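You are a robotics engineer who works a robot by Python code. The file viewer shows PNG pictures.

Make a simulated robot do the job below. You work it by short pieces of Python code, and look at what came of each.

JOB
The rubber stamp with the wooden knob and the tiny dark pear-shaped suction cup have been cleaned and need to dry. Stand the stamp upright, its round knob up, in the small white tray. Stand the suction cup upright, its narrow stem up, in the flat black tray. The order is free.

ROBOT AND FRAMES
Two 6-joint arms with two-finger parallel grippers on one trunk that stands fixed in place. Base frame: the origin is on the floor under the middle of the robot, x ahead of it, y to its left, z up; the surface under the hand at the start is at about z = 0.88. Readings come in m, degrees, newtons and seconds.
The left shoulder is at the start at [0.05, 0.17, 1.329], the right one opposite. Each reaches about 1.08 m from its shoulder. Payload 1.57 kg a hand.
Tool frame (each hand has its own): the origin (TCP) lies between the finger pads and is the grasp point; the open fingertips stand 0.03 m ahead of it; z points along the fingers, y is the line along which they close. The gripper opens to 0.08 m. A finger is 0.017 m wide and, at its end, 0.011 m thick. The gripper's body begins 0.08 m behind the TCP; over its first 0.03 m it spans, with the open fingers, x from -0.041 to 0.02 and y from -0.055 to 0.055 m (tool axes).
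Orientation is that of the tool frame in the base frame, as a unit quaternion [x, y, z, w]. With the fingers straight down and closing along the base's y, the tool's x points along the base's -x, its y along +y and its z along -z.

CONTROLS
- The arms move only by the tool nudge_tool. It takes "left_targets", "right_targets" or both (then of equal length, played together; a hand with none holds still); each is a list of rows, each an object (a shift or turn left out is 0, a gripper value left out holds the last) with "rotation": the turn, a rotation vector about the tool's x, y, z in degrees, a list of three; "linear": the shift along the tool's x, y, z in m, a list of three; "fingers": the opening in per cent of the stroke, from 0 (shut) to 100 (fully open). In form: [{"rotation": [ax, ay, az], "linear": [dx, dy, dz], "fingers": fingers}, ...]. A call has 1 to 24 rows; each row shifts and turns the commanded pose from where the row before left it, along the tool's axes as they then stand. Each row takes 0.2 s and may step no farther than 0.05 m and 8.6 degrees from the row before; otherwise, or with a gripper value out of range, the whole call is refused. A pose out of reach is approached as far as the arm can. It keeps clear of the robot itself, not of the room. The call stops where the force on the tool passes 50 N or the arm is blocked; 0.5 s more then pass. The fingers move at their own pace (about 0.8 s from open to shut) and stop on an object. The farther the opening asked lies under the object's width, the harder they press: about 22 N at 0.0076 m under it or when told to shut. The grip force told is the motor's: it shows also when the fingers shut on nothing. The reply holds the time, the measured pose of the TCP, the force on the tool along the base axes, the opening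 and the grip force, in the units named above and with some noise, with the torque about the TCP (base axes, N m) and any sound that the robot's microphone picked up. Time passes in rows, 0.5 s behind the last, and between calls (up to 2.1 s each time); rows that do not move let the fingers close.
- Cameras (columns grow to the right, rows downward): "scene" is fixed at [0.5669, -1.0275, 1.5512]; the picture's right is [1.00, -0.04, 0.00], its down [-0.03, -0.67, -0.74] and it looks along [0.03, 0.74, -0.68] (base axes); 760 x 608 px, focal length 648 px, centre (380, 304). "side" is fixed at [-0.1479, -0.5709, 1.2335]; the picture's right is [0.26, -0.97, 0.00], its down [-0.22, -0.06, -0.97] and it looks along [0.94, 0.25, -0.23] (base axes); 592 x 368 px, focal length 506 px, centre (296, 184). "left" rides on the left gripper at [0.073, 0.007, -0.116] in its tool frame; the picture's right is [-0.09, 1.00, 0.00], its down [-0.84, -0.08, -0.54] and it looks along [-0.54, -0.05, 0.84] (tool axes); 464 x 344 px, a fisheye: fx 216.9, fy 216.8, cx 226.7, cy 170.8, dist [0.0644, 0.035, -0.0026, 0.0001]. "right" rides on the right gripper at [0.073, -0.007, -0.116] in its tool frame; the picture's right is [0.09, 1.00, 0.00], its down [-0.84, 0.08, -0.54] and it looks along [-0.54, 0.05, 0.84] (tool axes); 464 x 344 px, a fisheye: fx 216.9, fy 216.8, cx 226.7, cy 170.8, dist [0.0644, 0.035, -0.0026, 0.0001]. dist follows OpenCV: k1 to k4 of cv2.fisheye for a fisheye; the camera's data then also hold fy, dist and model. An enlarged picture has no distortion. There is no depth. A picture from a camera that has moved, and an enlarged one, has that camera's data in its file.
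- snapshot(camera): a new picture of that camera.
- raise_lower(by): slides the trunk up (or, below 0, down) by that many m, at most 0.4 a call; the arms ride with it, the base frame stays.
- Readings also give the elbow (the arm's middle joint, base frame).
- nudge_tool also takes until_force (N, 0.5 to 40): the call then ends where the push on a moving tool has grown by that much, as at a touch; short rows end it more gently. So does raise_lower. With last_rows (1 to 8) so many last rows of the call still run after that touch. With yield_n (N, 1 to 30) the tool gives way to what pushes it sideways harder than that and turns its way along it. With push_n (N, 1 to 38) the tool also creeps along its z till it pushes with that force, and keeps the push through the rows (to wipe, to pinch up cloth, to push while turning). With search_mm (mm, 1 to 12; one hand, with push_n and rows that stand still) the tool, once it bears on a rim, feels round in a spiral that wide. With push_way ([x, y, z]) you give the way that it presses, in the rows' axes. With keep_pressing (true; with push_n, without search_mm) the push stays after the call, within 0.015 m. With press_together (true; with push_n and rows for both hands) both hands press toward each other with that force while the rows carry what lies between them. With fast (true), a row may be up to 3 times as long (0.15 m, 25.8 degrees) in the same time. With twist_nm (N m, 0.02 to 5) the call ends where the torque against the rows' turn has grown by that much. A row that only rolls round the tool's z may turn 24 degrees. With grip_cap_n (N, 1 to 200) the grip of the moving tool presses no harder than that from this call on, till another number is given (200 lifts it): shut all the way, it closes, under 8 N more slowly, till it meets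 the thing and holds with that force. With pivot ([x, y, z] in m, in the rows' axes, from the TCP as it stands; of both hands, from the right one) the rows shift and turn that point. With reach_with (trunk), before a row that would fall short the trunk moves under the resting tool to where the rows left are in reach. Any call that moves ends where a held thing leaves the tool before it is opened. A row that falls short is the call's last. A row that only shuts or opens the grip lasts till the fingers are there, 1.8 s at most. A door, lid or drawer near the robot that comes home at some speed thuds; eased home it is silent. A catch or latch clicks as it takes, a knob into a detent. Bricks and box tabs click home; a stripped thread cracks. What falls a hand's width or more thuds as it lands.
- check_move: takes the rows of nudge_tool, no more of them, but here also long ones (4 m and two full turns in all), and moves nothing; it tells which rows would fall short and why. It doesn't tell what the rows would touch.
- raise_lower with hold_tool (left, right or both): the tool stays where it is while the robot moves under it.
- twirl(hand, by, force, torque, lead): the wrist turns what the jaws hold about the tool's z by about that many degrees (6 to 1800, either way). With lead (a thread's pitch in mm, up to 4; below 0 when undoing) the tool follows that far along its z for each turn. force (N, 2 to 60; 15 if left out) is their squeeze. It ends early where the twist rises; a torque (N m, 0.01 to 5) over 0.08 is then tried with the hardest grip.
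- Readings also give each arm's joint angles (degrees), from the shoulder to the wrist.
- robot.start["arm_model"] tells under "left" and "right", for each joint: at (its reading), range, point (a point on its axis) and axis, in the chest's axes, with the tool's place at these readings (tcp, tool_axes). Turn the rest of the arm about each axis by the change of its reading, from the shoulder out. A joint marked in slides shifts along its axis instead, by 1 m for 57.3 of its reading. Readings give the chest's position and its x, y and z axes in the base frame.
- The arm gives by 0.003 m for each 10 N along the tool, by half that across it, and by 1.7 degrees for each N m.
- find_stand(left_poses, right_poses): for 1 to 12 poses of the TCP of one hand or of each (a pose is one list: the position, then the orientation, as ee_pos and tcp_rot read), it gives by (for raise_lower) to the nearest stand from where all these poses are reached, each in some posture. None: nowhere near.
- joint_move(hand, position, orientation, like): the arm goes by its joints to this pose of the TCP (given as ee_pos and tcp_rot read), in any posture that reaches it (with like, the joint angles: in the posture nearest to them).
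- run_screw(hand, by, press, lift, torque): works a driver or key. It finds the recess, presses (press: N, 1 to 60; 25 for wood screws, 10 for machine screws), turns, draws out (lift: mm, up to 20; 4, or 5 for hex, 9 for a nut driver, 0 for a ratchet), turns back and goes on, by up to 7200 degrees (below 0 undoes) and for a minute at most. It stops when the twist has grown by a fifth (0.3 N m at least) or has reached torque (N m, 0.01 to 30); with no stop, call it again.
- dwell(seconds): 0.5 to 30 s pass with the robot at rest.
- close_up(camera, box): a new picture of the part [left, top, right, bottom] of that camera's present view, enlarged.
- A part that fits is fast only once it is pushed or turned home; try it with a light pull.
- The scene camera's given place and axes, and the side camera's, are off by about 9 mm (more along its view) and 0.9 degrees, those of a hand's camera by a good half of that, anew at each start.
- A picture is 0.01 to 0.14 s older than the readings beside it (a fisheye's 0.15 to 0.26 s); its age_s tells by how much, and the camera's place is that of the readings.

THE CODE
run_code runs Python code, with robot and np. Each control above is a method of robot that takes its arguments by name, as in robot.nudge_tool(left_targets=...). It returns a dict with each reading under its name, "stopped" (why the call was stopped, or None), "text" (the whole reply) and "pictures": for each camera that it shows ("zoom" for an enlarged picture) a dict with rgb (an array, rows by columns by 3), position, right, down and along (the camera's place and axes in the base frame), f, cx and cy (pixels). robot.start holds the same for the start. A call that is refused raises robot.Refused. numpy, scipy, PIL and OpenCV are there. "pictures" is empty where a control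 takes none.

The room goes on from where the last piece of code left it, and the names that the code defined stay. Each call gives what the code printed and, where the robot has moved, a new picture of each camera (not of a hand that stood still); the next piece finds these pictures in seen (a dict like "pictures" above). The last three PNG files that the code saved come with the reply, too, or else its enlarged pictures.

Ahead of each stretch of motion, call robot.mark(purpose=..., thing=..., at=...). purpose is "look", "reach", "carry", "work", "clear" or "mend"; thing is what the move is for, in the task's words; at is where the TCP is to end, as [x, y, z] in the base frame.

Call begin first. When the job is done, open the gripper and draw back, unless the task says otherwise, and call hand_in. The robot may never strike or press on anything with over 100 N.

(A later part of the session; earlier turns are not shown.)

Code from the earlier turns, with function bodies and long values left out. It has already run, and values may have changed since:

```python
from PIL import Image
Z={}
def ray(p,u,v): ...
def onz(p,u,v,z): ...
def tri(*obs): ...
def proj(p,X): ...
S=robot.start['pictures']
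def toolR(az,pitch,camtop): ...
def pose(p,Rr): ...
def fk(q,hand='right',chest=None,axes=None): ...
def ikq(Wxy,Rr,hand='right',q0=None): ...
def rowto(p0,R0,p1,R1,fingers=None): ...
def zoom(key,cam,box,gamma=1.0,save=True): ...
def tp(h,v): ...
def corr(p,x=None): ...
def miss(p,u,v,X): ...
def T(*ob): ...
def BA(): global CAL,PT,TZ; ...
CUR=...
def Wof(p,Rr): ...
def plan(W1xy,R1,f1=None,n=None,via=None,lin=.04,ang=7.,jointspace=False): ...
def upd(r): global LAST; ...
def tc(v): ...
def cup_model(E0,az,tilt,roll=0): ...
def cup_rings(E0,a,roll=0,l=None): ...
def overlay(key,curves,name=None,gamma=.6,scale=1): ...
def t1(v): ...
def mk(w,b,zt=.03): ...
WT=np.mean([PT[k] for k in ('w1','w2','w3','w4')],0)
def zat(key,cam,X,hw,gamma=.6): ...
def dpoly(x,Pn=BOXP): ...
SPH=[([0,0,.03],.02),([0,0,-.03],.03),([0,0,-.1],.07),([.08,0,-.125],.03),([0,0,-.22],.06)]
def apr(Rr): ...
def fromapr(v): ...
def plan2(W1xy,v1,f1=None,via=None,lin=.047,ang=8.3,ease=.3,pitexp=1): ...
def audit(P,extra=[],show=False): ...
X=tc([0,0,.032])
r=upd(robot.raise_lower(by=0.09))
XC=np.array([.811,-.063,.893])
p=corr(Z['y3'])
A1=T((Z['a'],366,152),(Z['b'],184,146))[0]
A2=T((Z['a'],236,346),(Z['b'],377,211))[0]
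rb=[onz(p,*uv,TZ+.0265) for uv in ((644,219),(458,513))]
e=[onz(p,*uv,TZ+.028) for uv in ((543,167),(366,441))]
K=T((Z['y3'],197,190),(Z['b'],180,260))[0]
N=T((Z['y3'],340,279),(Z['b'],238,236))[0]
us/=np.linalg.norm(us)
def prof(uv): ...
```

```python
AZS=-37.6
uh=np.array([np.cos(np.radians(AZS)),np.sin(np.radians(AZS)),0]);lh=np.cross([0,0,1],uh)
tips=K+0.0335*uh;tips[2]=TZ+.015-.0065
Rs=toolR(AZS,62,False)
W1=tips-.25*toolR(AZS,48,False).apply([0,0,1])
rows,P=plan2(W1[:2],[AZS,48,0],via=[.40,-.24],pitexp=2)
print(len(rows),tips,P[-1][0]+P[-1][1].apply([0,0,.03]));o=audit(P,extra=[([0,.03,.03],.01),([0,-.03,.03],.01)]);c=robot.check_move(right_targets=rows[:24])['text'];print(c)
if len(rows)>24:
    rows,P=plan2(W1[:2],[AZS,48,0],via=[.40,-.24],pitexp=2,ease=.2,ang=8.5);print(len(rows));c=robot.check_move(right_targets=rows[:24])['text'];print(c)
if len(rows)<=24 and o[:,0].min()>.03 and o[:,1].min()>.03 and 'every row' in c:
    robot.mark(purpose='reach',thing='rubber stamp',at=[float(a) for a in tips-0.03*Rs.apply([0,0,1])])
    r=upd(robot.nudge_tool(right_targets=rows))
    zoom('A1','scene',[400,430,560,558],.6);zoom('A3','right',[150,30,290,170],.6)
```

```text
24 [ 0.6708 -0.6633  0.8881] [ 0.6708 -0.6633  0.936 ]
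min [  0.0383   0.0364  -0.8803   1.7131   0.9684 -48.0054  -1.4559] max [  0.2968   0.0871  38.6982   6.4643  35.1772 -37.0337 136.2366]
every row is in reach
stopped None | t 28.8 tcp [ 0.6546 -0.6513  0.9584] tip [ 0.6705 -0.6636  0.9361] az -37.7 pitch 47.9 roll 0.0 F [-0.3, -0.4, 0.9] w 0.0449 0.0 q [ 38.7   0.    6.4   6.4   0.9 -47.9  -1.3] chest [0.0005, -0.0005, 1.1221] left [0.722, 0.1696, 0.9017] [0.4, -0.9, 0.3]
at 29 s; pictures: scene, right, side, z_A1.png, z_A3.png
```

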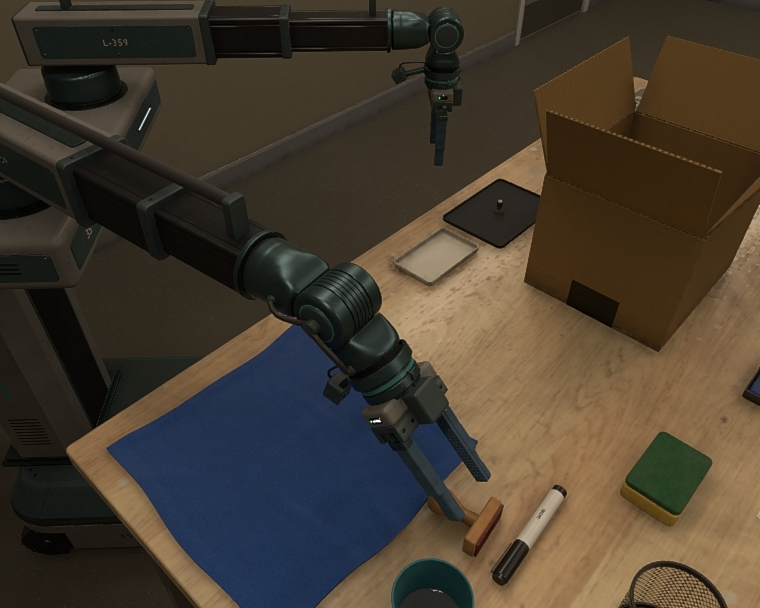

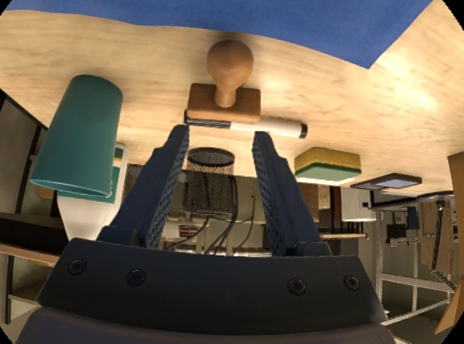

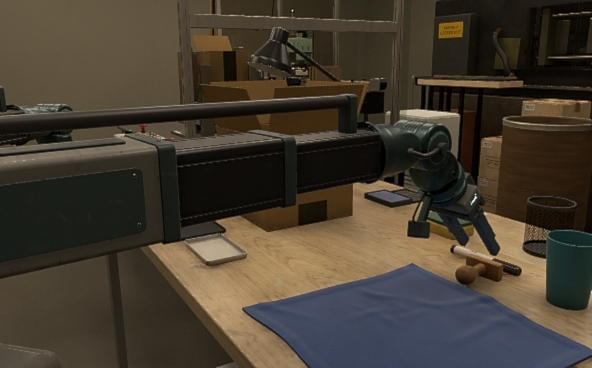

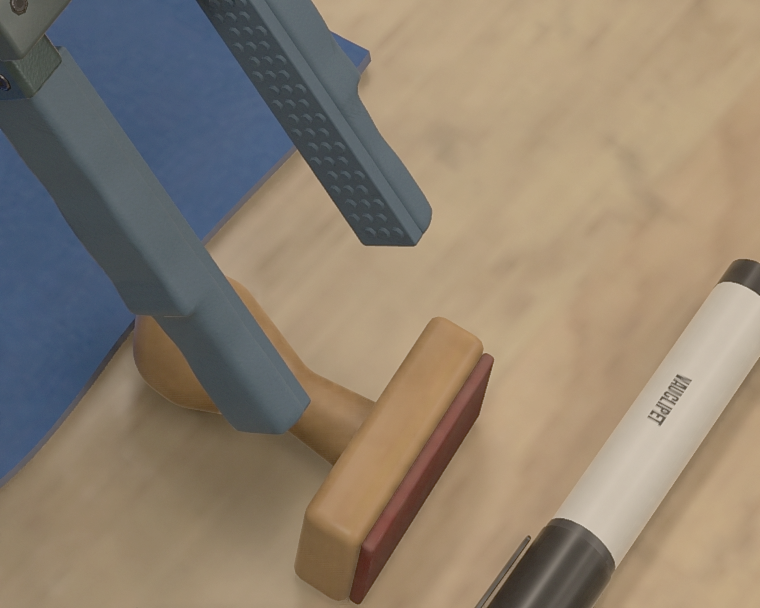

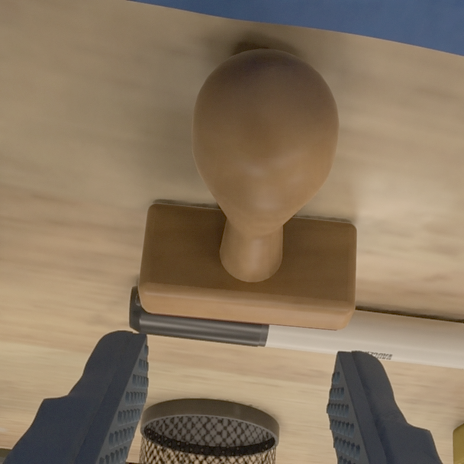

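```python
p=corr(Z['A3'])
print('knob predicted',proj(p,K),'seen (266,122); neck root',proj(p,K+.0433*us),'seen (251,254)')
print(T((Z['y3'],197,190),(Z['A3'],266,122)),K)
for y in (-1,1): print(proj(p,tc([.007,y*.023,.03])))
print('scene corners',proj(corr(Z['A1']),tc([.007,.023,.03])),proj(corr(Z['A1']),tc([-.007,.023,.03])),'seen (363,245) (415,246)')
kk=onz(p,266,122,K[2]);nn=onz(p,251,254,TZ+.0145);t=tc([0,0,.03]);print((kk-t)@uh,(kk-t)@lh,(nn-t)@uh,(nn-t)@lh)
```

```text
knob predicted [260.8593 133.9005] seen (266,122); neck root [250.2032 250.4873] seen (251,254)
(array([ 0.6444, -0.6415,  0.8933]), array([0.0003, 0.0003])) [ 0.6443 -0.6428  0.8956]
[144.4416 340.5452]
[336.2975 357.6767]
scene corners [370.0304 246.9445] [415.3658 247.4914] seen (363,245) (415,246)
-0.03671570688933138 0.0013014178720269385 0.011688273445749806 0.0008781382029953741
at 29 s; pictures: none, as the robot has not moved
```

```python
t0=tc([0,0,.03]);tgt=t0+0.0005*lh
W2=tgt-.25*Rs.apply([0,0,1])
rows,P=plan2(W2[:2],[AZS,62,0],ang=4)
print(len(rows),[np.round((a+b.apply([0,0,.03])-t0)@uh,4) for a,b in P],P[-1][0]+P[-1][1].apply([0,0,.03]))
r=upd(robot.nudge_tool(right_targets=rows))
if r['stopped'] is None and np.linalg.norm(r['right_contact_force'])<3:
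    r=upd(robot.raise_lower(by=float(tips[2]-tc([0,0,.03])[2]),until_force=4))
zoom('B1','scene',[415,475,520,559],.6);zoom('B2','side',[436,230,536,294],.6);zoom('B3','right',[150,60,290,200],.6)
```

```text
5 [np.float64(0.0), np.float64(0.0006), np.float64(0.001), np.float64(0.001), np.float64(0.0005), np.float64(0.0)] [ 0.6708 -0.6632  0.9009]
stopped None | t 30.1 tcp [ 0.66   -0.6541  0.9271] tip [ 0.6712 -0.6627  0.9006] az -37.5 pitch 62.0 roll -0.1 F [0.0, 1.1, -0.5] w 0.0449 0.1 q [ 38.6   0.    7.8   7.9   0.5 -62.   -1.3] chest [0.0006, -0.0005, 1.1221] left [0.7221, 0.1695, 0.9016] [-0.4, 0.0, 0.2]
stopped None | t 31.4 tcp [ 0.6593 -0.6534  0.9148] tip [ 0.6703 -0.6619  0.8882] az -37.5 pitch 62.4 roll -0.0 F [-0.6, 0.1, -0.3] w 0.0449 0.1 q [ 38.6   0.    7.9   7.9   0.6 -62.2  -1.4] chest [0.0012, -0.0002, 1.1127] left [0.7236, 0.1692, 0.8891] [0.6, -0.9, 0.0]
at 31 s; pictures: scene, right, left, side, z_B1.png, z_B2.png, z_B3.png
```

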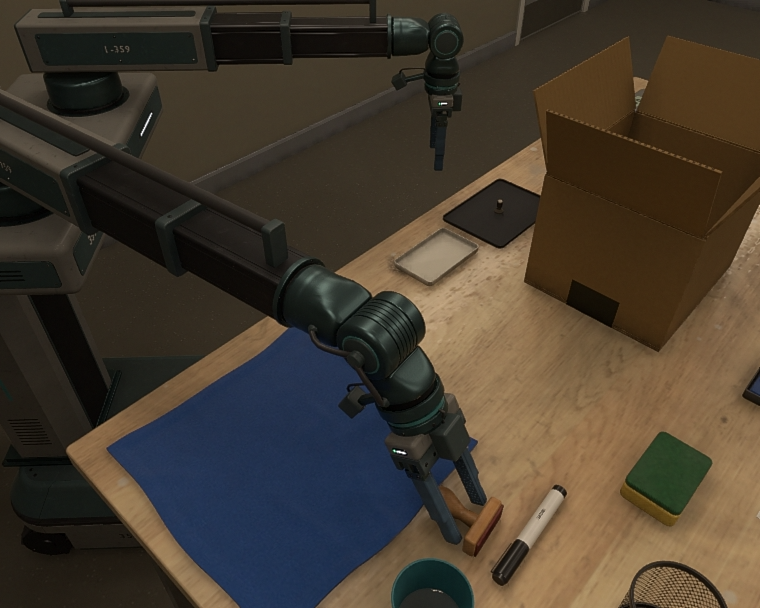

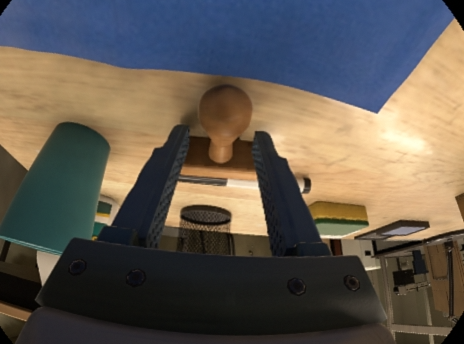

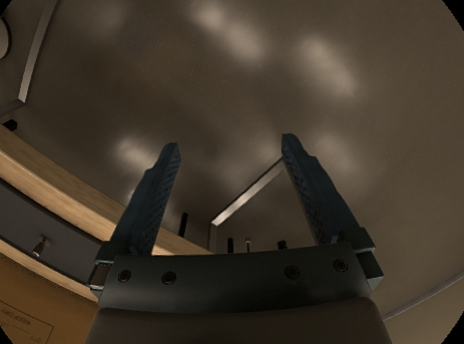

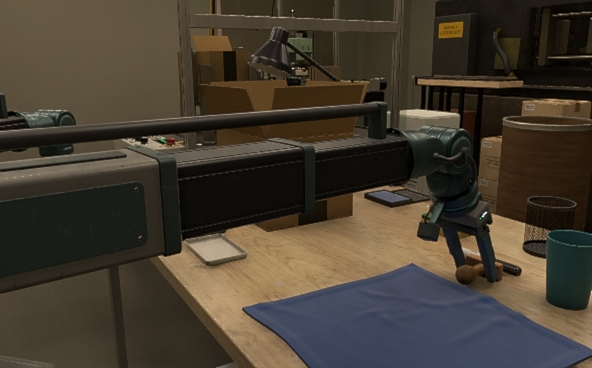

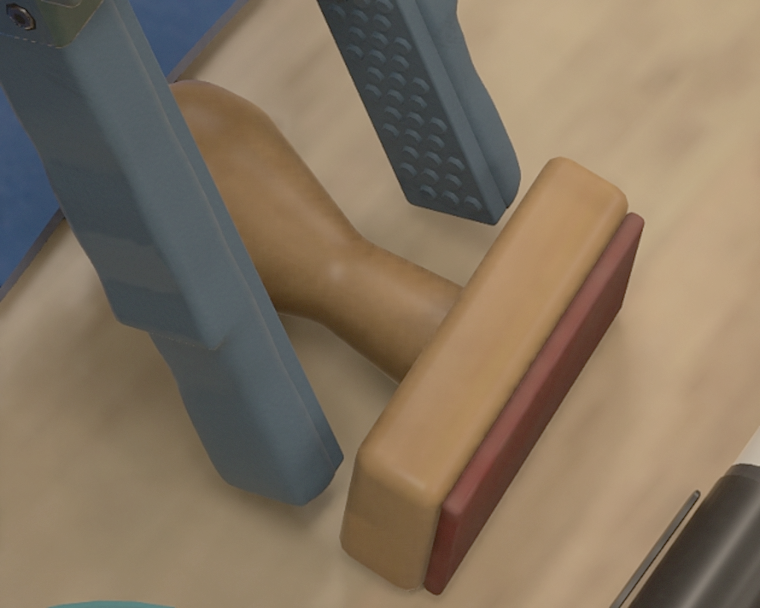

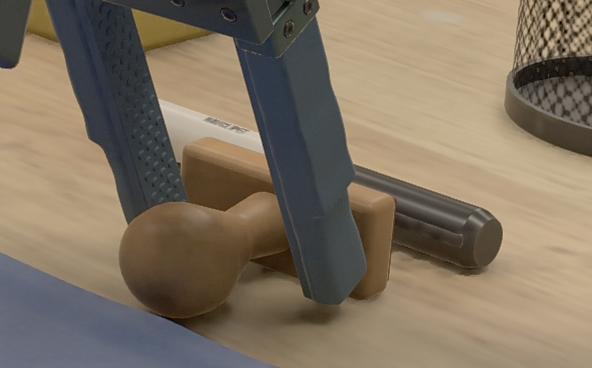

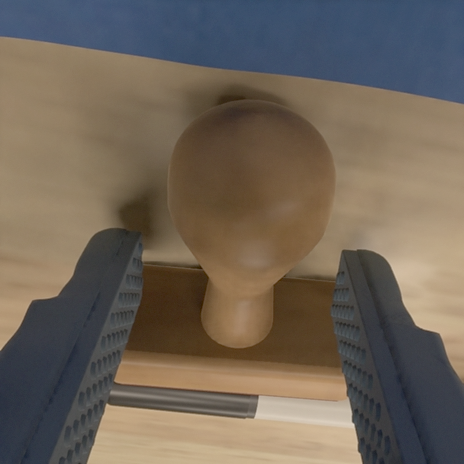

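```python
fc=onz(corr(Z['B1']),495,224,tc([-.007,0,.03])[2]);s_f=(fc-K)@uh;print('front corner s',s_f,(fc-K)@lh)
adv=float(np.clip(.0402-s_f,0,.002))
sh=CUR['R'].inv().apply(adv*uh)
r=upd(robot.nudge_tool(right_targets=[{'linear':[float(a) for a in sh],'fingers':40},{'fingers':0},{}],grip_cap_n=22))
zoom('C3','right',[150,60,290,200],.6,save=False)
Rq=toolR(40,30,True)
if .010<r['right_gripper_width']<.022:
    robot.mark(purpose='carry',thing='rubber stamp',at=[float(a) for a in np.r_[WT[:2],.908]-0.03*Rq.apply([0,0,1])])
    r=upd(robot.raise_lower(by=0.03))
X=tc([0,0,.028])
zat('D1','scene',X,55);zat('D2','side',X,50);zoom('D3','right',[150,60,290,200],.6)
```

```text
front corner s 0.03926107096455686 0.023956394686019976
stopped None | t 32.7 tcp [ 0.6603 -0.6561  0.9154] tip [ 0.6715 -0.6646  0.8889] az -37.1 pitch 62.1 roll 0.2 F [0.3, -0.5, -0.3] w 0.0166 22.0 q [ 38.8   0.    7.9   7.9   0.9 -62.   -1.5] chest [0.0012, -0.0003, 1.1124] left [0.7234, 0.1687, 0.8888] [0.0, -0.2, -1.0]
stopped None | t 33.8 tcp [ 0.66   -0.6551  0.9461] tip [ 0.6713 -0.6636  0.9196] az -37.0 pitch 62.0 roll 0.2 F [0.3, 0.6, -0.9] w 0.0166 22.2 q [ 38.7   0.    7.9   7.9   0.9 -61.9  -1.5] chest [0.0013, -0.0011, 1.1405] left [0.7236, 0.1694, 0.9202] [0.2, -0.9, 0.5]
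at 34 s; pictures: scene, right, left, side, z_D1.png, z_D2.png, z_D3.png
```

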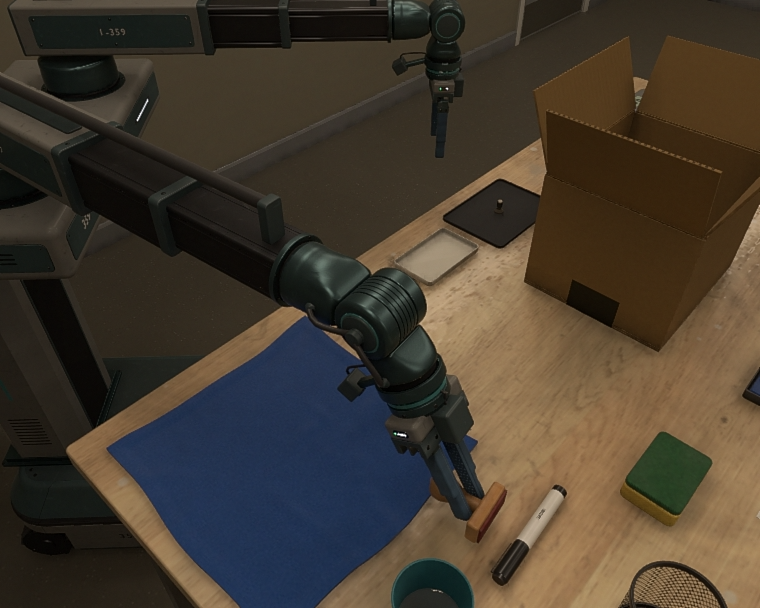

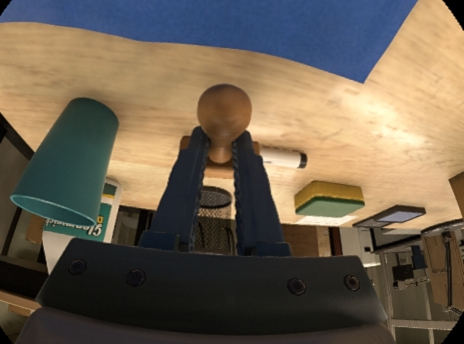

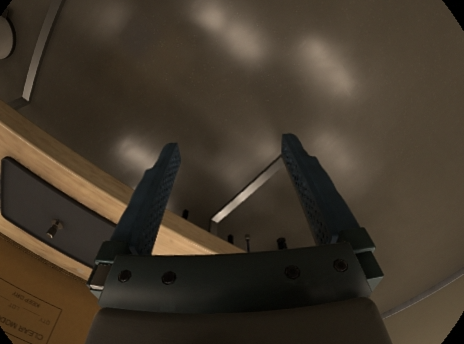

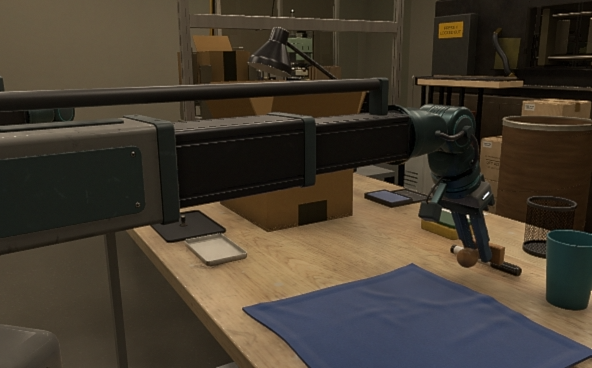

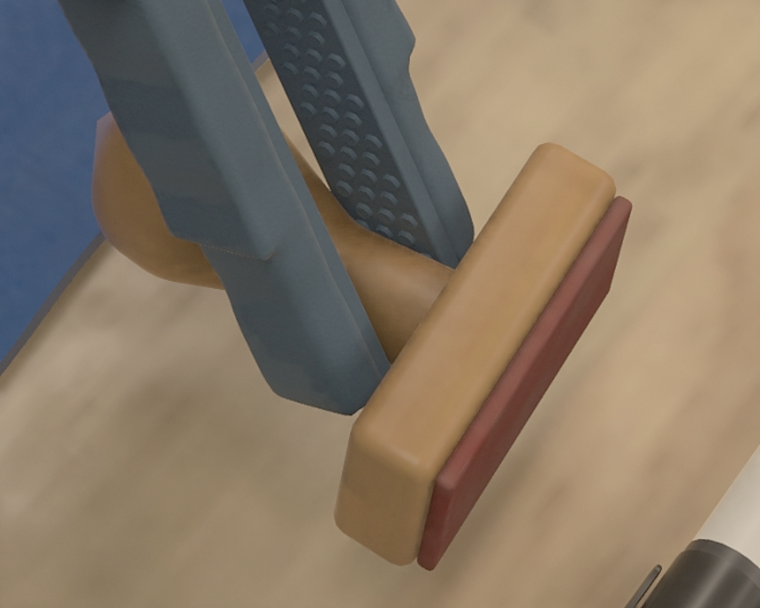

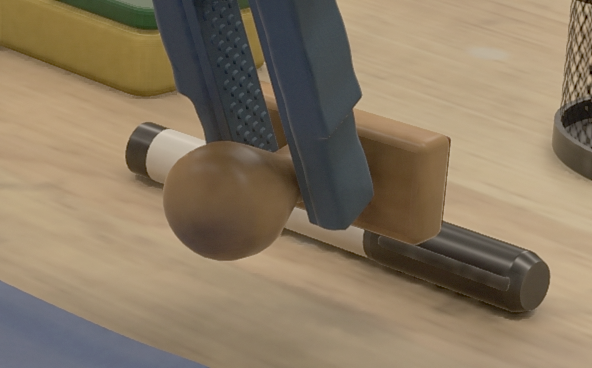

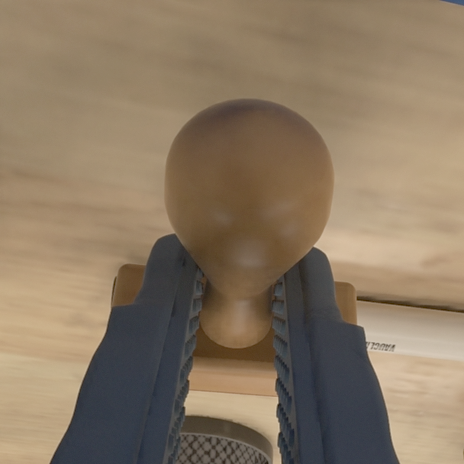

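```python
us_t=toolR(0,62,False).inv().apply([np.cos(np.radians(1.5)),0,-np.sin(np.radians(1.5))])
n_t=np.cross(us_t,[0,1,0]);n_t*=np.sign(-n_t[2])
ax_t=np.array([0,0,.03])+.0062*n_t
foot_t=ax_t+(.0595-.034)*us_t;knob_t=ax_t-.034*us_t
extra=[(knob_t,.017)]+[(foot_t+a*.015*n_t+[0,b*.031,0]-c*.016*us_t,.002) for a in(-1,1) for b in(-1,1) for c in(0,1)]
vq=[-45,29.5,-180];Rq=fromapr(vq);print(Rq.apply(us_t))
pq=np.r_[WT[:2],.883]-Rq.apply(foot_t);Wq=Wof(pq,Rq);print(pq,Wq)
rows,P=plan2(Wq[:2],vq,via=[.47,-.32],pitexp=2,ease=.12,ang=8.5)
print(len(rows));o=audit(P,extra=extra);c=robot.check_move(right_targets=rows[:24])['text'];print(c)
teal=min(np.hypot(max(0,np.linalg.norm((p+Rr.apply(cc))[:2]-[.615,-.785])-.042),max(0,(p+Rr.apply(cc))[2]-.982))-rr for p,Rr in P for cc,rr in SPH+extra);print('teal',teal,o[:6,1])
if len(rows)<=24 and o[:,0].min()>.03 and o[:,1].min()>.018 and teal>.015 and abs(o[:,6]).max()<165 and 'every row' in c:
    robot.mark(purpose='carry',thing='rubber stamp',at=[float(a) for a in pq])
    r=upd(robot.nudge_tool(right_targets=rows))
    if r['stopped'] is None and np.linalg.norm(CUR['p'][:2]-pq[:2])<.01 and r['right_gripper_width']>.012:
        r=upd(robot.raise_lower(by=float(pq[2]+.02-CUR['p'][2])))
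    X=np.r_[WT[:2],.925]
    zat('E1','scene',X,60);zat('E2','side',X,65);zoom('E3','right',[150,60,290,200],.6)
```

```text
[-0.  0. -1.]
[ 0.6723 -0.1772  0.9233] [ 0.5369 -0.0418  1.0316]
24
min [   0.0736    0.02    -14.7481    1.8348  -56.7884  -64.0028 -106.0103] max [  0.294    0.1101  38.7239   7.9066   0.9135 -43.2854  -1.5454]
every row is in reach
teal 0.055630153867289804 [0.02   0.025  0.0302 0.0356 0.0412 0.0465]
stopped None | t 39.1 tcp [ 0.6751 -0.1761  1.0293] tip [ 0.6933 -0.1947  1.0143] az -45.6 pitch 29.9 roll 0.2 F [0.5, 0.4, -0.3] w 0.0166 22.3 q [ -14.8    0.     3.1    3.1  -56.5  -64.5 -106. ] chest [0.0019, -0.0006, 1.1414] left [0.7226, 0.1695, 0.9207] [0.4, 0.0, -0.6]
stopped None | t 40.7 tcp [ 0.6765 -0.1768  0.9454] tip [ 0.6949 -0.1952  0.9305] az -45.1 pitch 29.7 roll 0.3 F [1.0, -0.5, -0.5] w 0.0166 21.7 q [ -14.7    0.     3.     3.   -56.6  -64.1 -106.3] chest [0.0021, 0.0, 1.0546] left [0.7224, 0.1702, 0.8329] [0.7, -0.7, -0.6]
at 41 s; pictures: scene, right, left, side, z_E1.png, z_E2.png, z_E3.png
```

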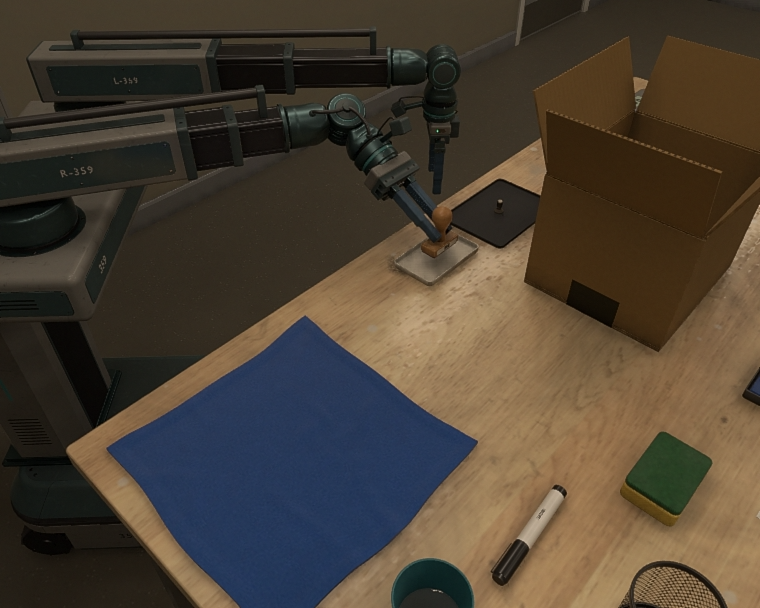

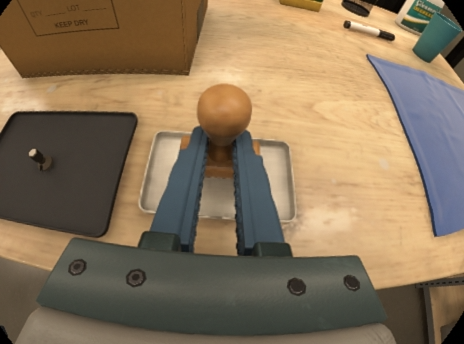

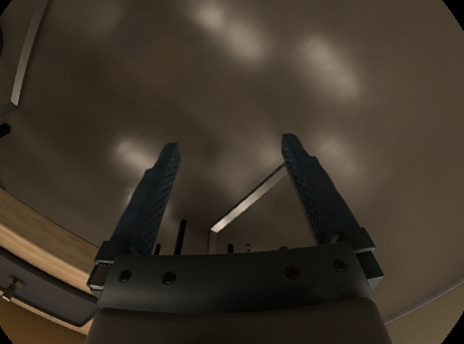

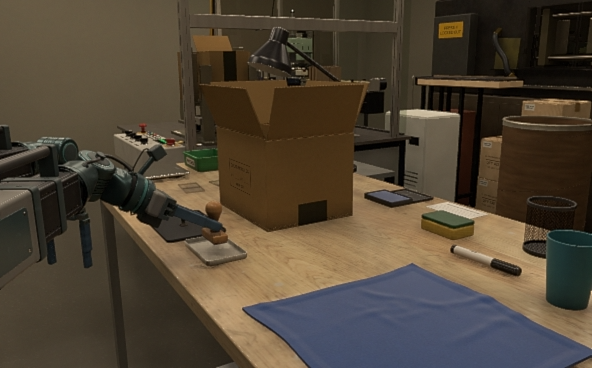

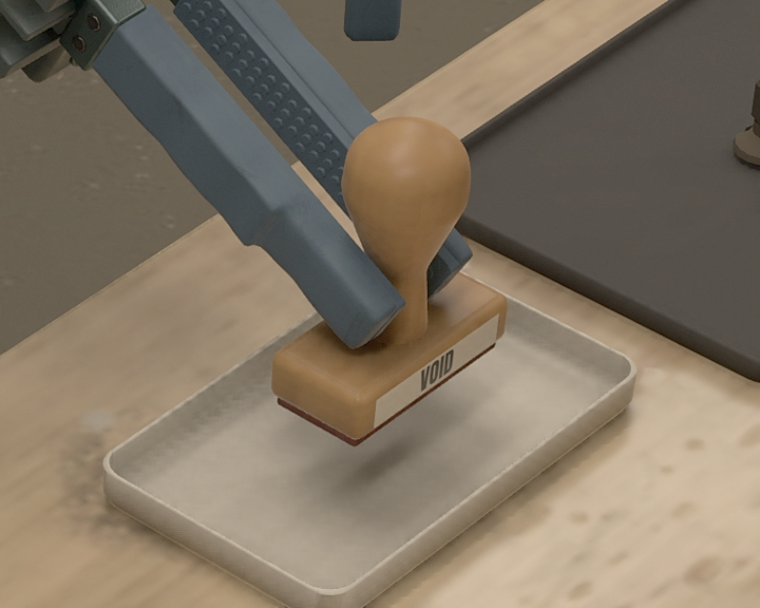

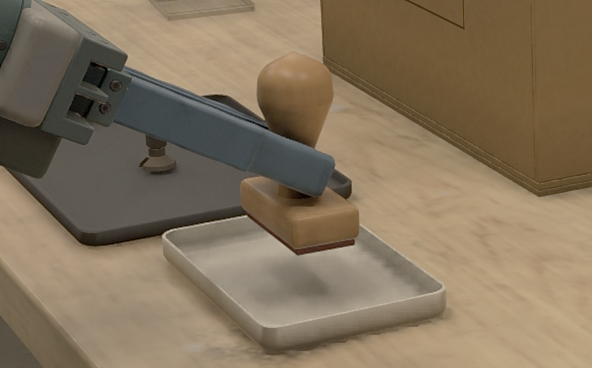

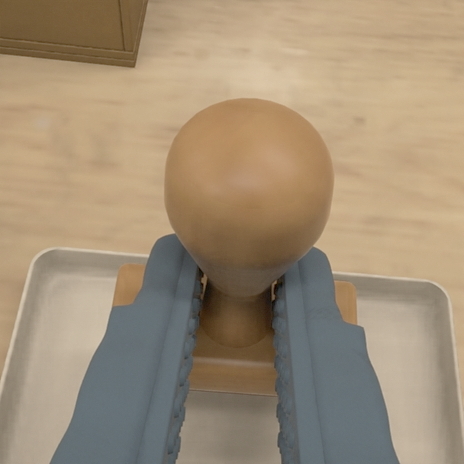

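```python
c1,e1=T((Z['E1'],278,403),(Z['E2'],297,254));c2,e2=T((Z['E1'],356,446),(Z['E2'],354,244));kn,e3=T((Z['E1'],406,178),(Z['E2'],295,90))
print(c1,e1,c2,e2,kn,e3)
c3=onz(corr(Z['E1']),495,346,c2[2]);print(c3)
ctr=(c1+c3)/2;print('centre',ctr,WT,'lean',np.degrees(np.arctan((kn-ctr)[:2]/(kn-ctr)[2])),'edge slope',np.degrees(np.arcsin((c2-c1)[2]/np.linalg.norm(c2-c1))))
```

```text
[ 0.6598 -0.2027  0.904 ] [0.0001 0.0001] [ 0.6779 -0.22    0.9032] [0. 0.] [ 0.6895 -0.1918  0.9641] [0.0002 0.0002]
[ 0.718  -0.18    0.9032]
centre [ 0.6889 -0.1914  0.9036] [ 0.6864 -0.1913  0.89  ] lean [ 0.5404 -0.444 ] edge slope -1.6509483145572723
at 41 s; pictures: none, as the robot has not moved
```

```python
r=upd(robot.raise_lower(by=-0.0235,until_force=2.5))
X=np.r_[WT[:2],.915]
zat('F1','scene',X,50);zat('F2','side',X,55);zoom('F3','right',[150,60,290,200],.6)
```

```text
stopped the force on the tool changed by as much as was asked; the commanded pose is now the measured one | t 42.8 tcp [ 0.6746 -0.176   0.9246] tip [ 0.693  -0.1944  0.9097] az -44.9 pitch 29.7 roll 0.2 F [-0.4, 0.3, 0.6] w 0.0166 21.9 q [ -14.7    0.     3.     3.   -56.6  -64.1 -106.3] chest [0.0023, 0.0005, 1.0352] left [0.7216, 0.1714, 0.8141] [0.5, 0.1, 0.1]
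at 43 s; pictures: scene, right, left, side, z_F1.png, z_F2.png, z_F3.png
```

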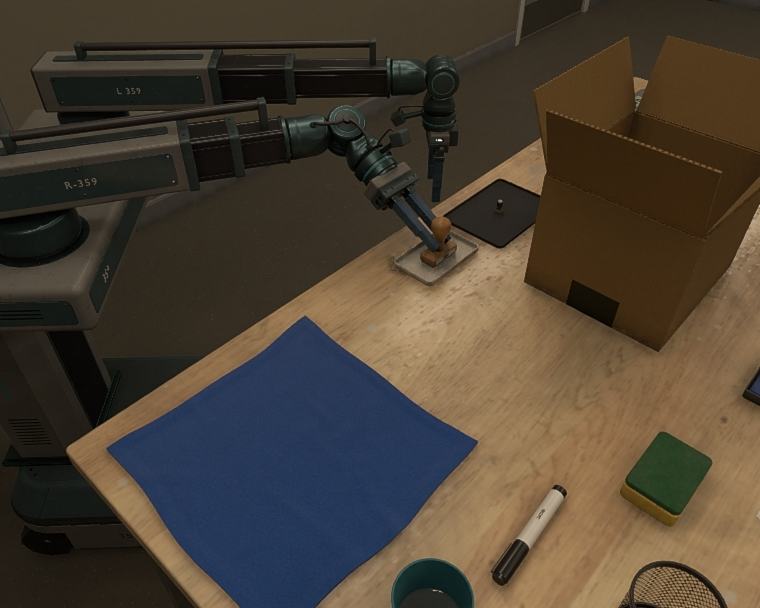

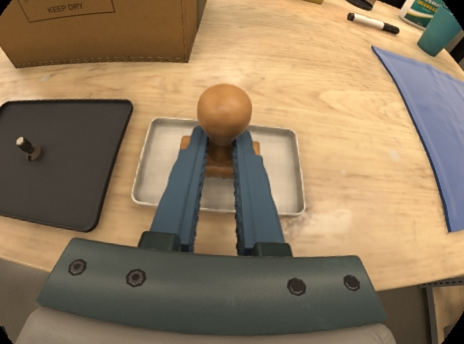

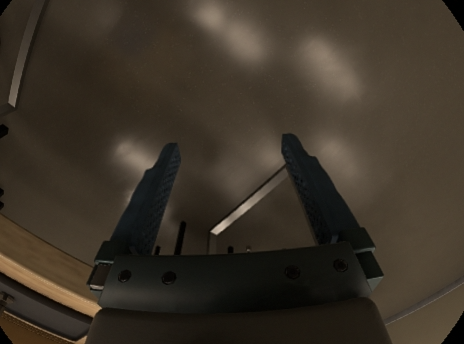

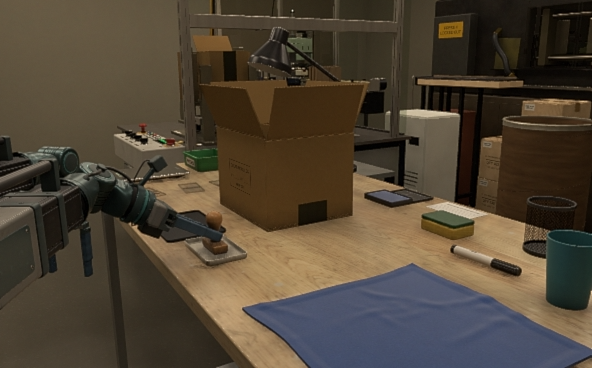

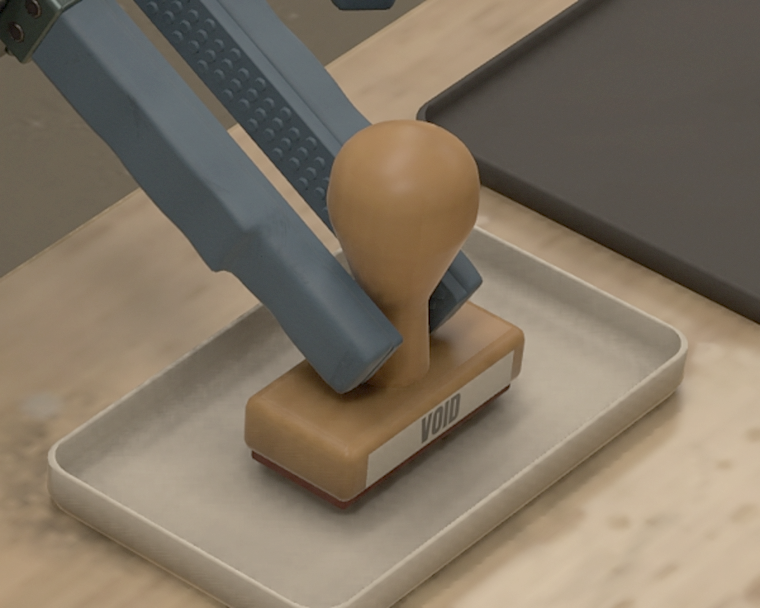

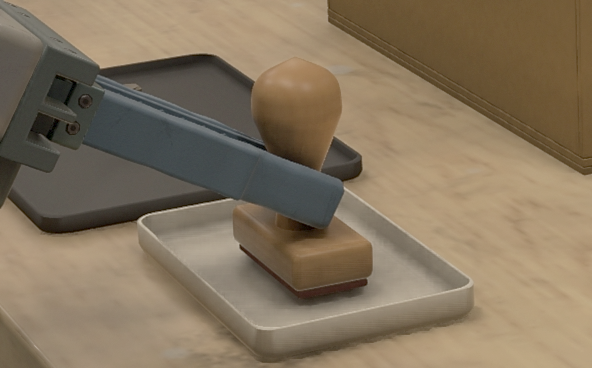

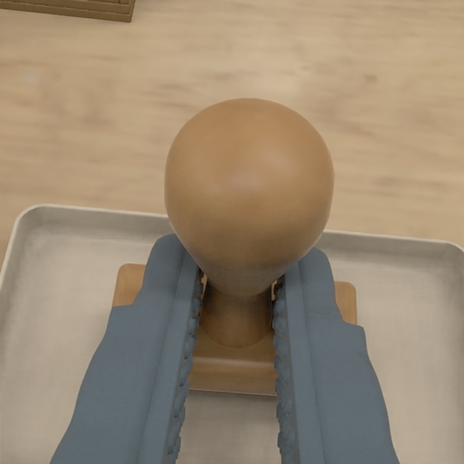

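```python
robot.mark(purpose='clear',thing='rubber stamp',at=[float(a) for a in CUR['p']+[0,0,.16]])
r=upd(robot.nudge_tool(right_targets=[{'fingers':30},{'fingers':100}]))
if r['right_gripper_width']>.07:
    r=upd(robot.raise_lower(by=0.16))
zoom('G1','scene',[385,165,555,301],.6);zoom('G2','side',[135,195,265,276],.6)
a=robot.snapshot(camera='scene')['pictures']['scene']['rgb'].astype(int)
Image.fromarray(np.clip(abs(a-S['scene']['rgb'].astype(int))*3,0,255).astype(np.uint8)).save('diff.png')
```

```text
stopped None | t 44.9 tcp [ 0.6746 -0.1772  0.9257] tip [ 0.693  -0.1956  0.9108] az -45.0 pitch 29.7 roll 0.4 F [0.1, 0.0, -0.9] w 0.0799 0.1 q [ -14.7    0.     3.     3.   -56.6  -64.1 -106.4] chest [0.0024, 0.0004, 1.0352] left [0.7216, 0.1713, 0.814] [0.1, 0.0, -0.4]
stopped None | t 47.3 tcp [ 0.6762 -0.1779  1.0849] tip [ 0.6946 -0.1963  1.07  ] az -45.1 pitch 29.8 roll 0.4 F [0.1, -0.1, 0.5] w 0.0799 0.0 q [ -14.7    0.     3.     3.   -56.5  -64.1 -106.5] chest [0.002, 0.0011, 1.1945] left [0.7235, 0.1708, 0.9735] [-0.1, 0.3, -0.7]
at 47 s; pictures: scene, right, left, side, z_G1.png, z_G2.png, diff.png
```

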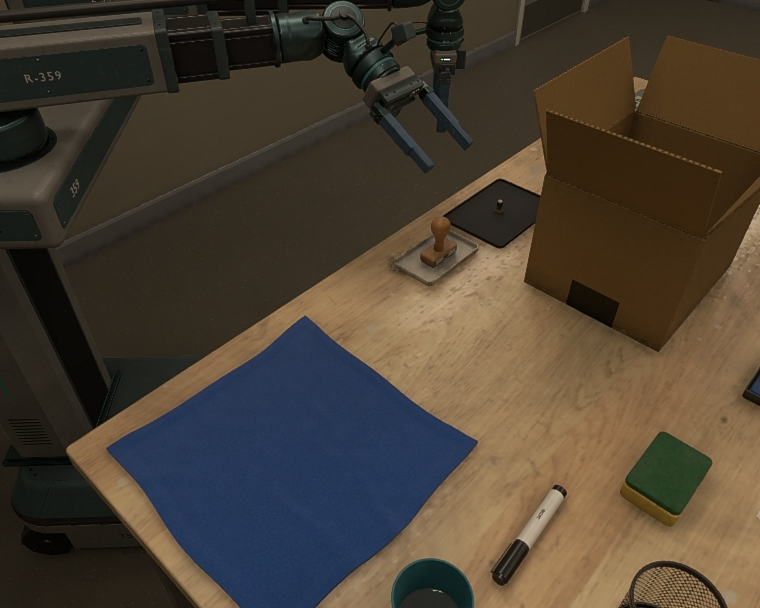

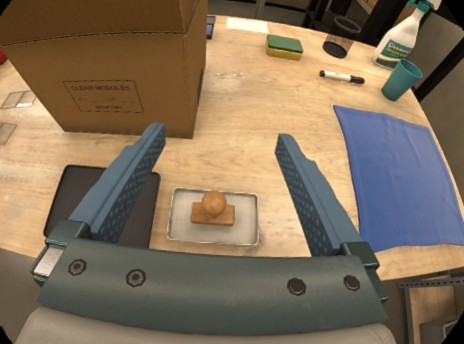

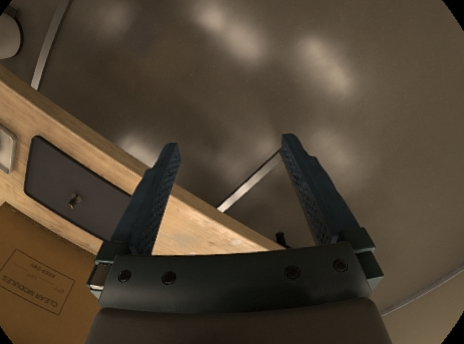

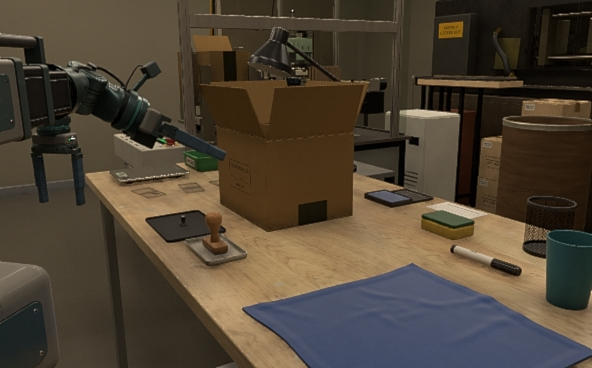

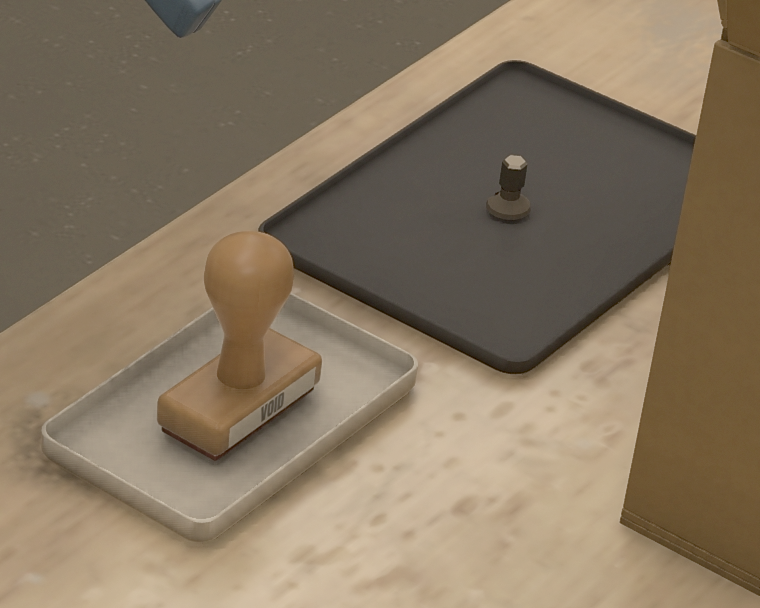

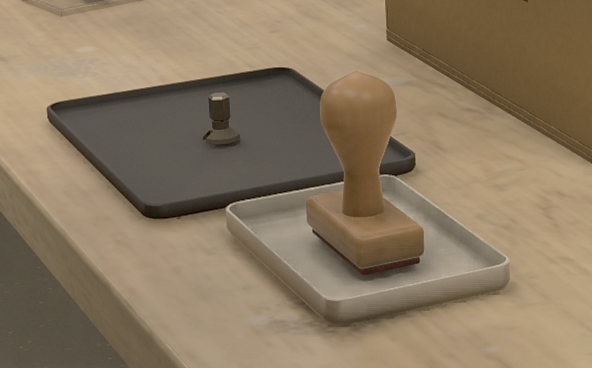

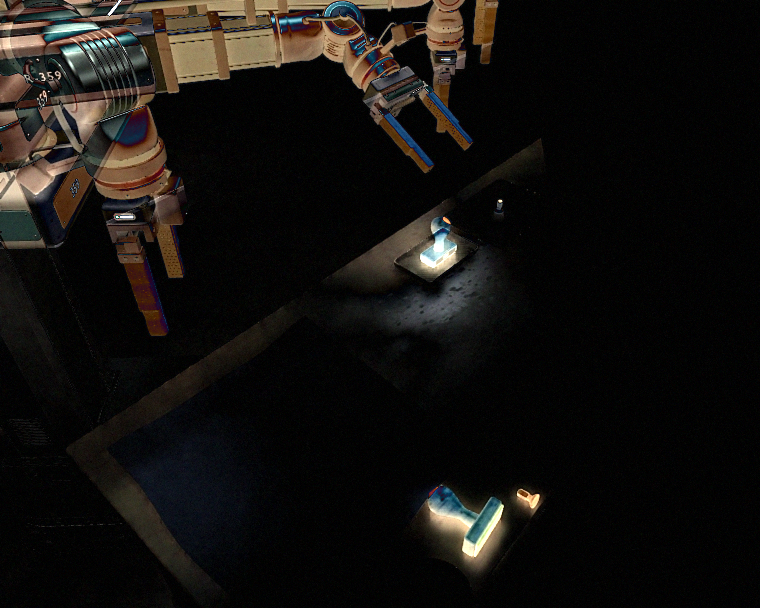

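Request:
hand_in()

```text
Handed in.
```

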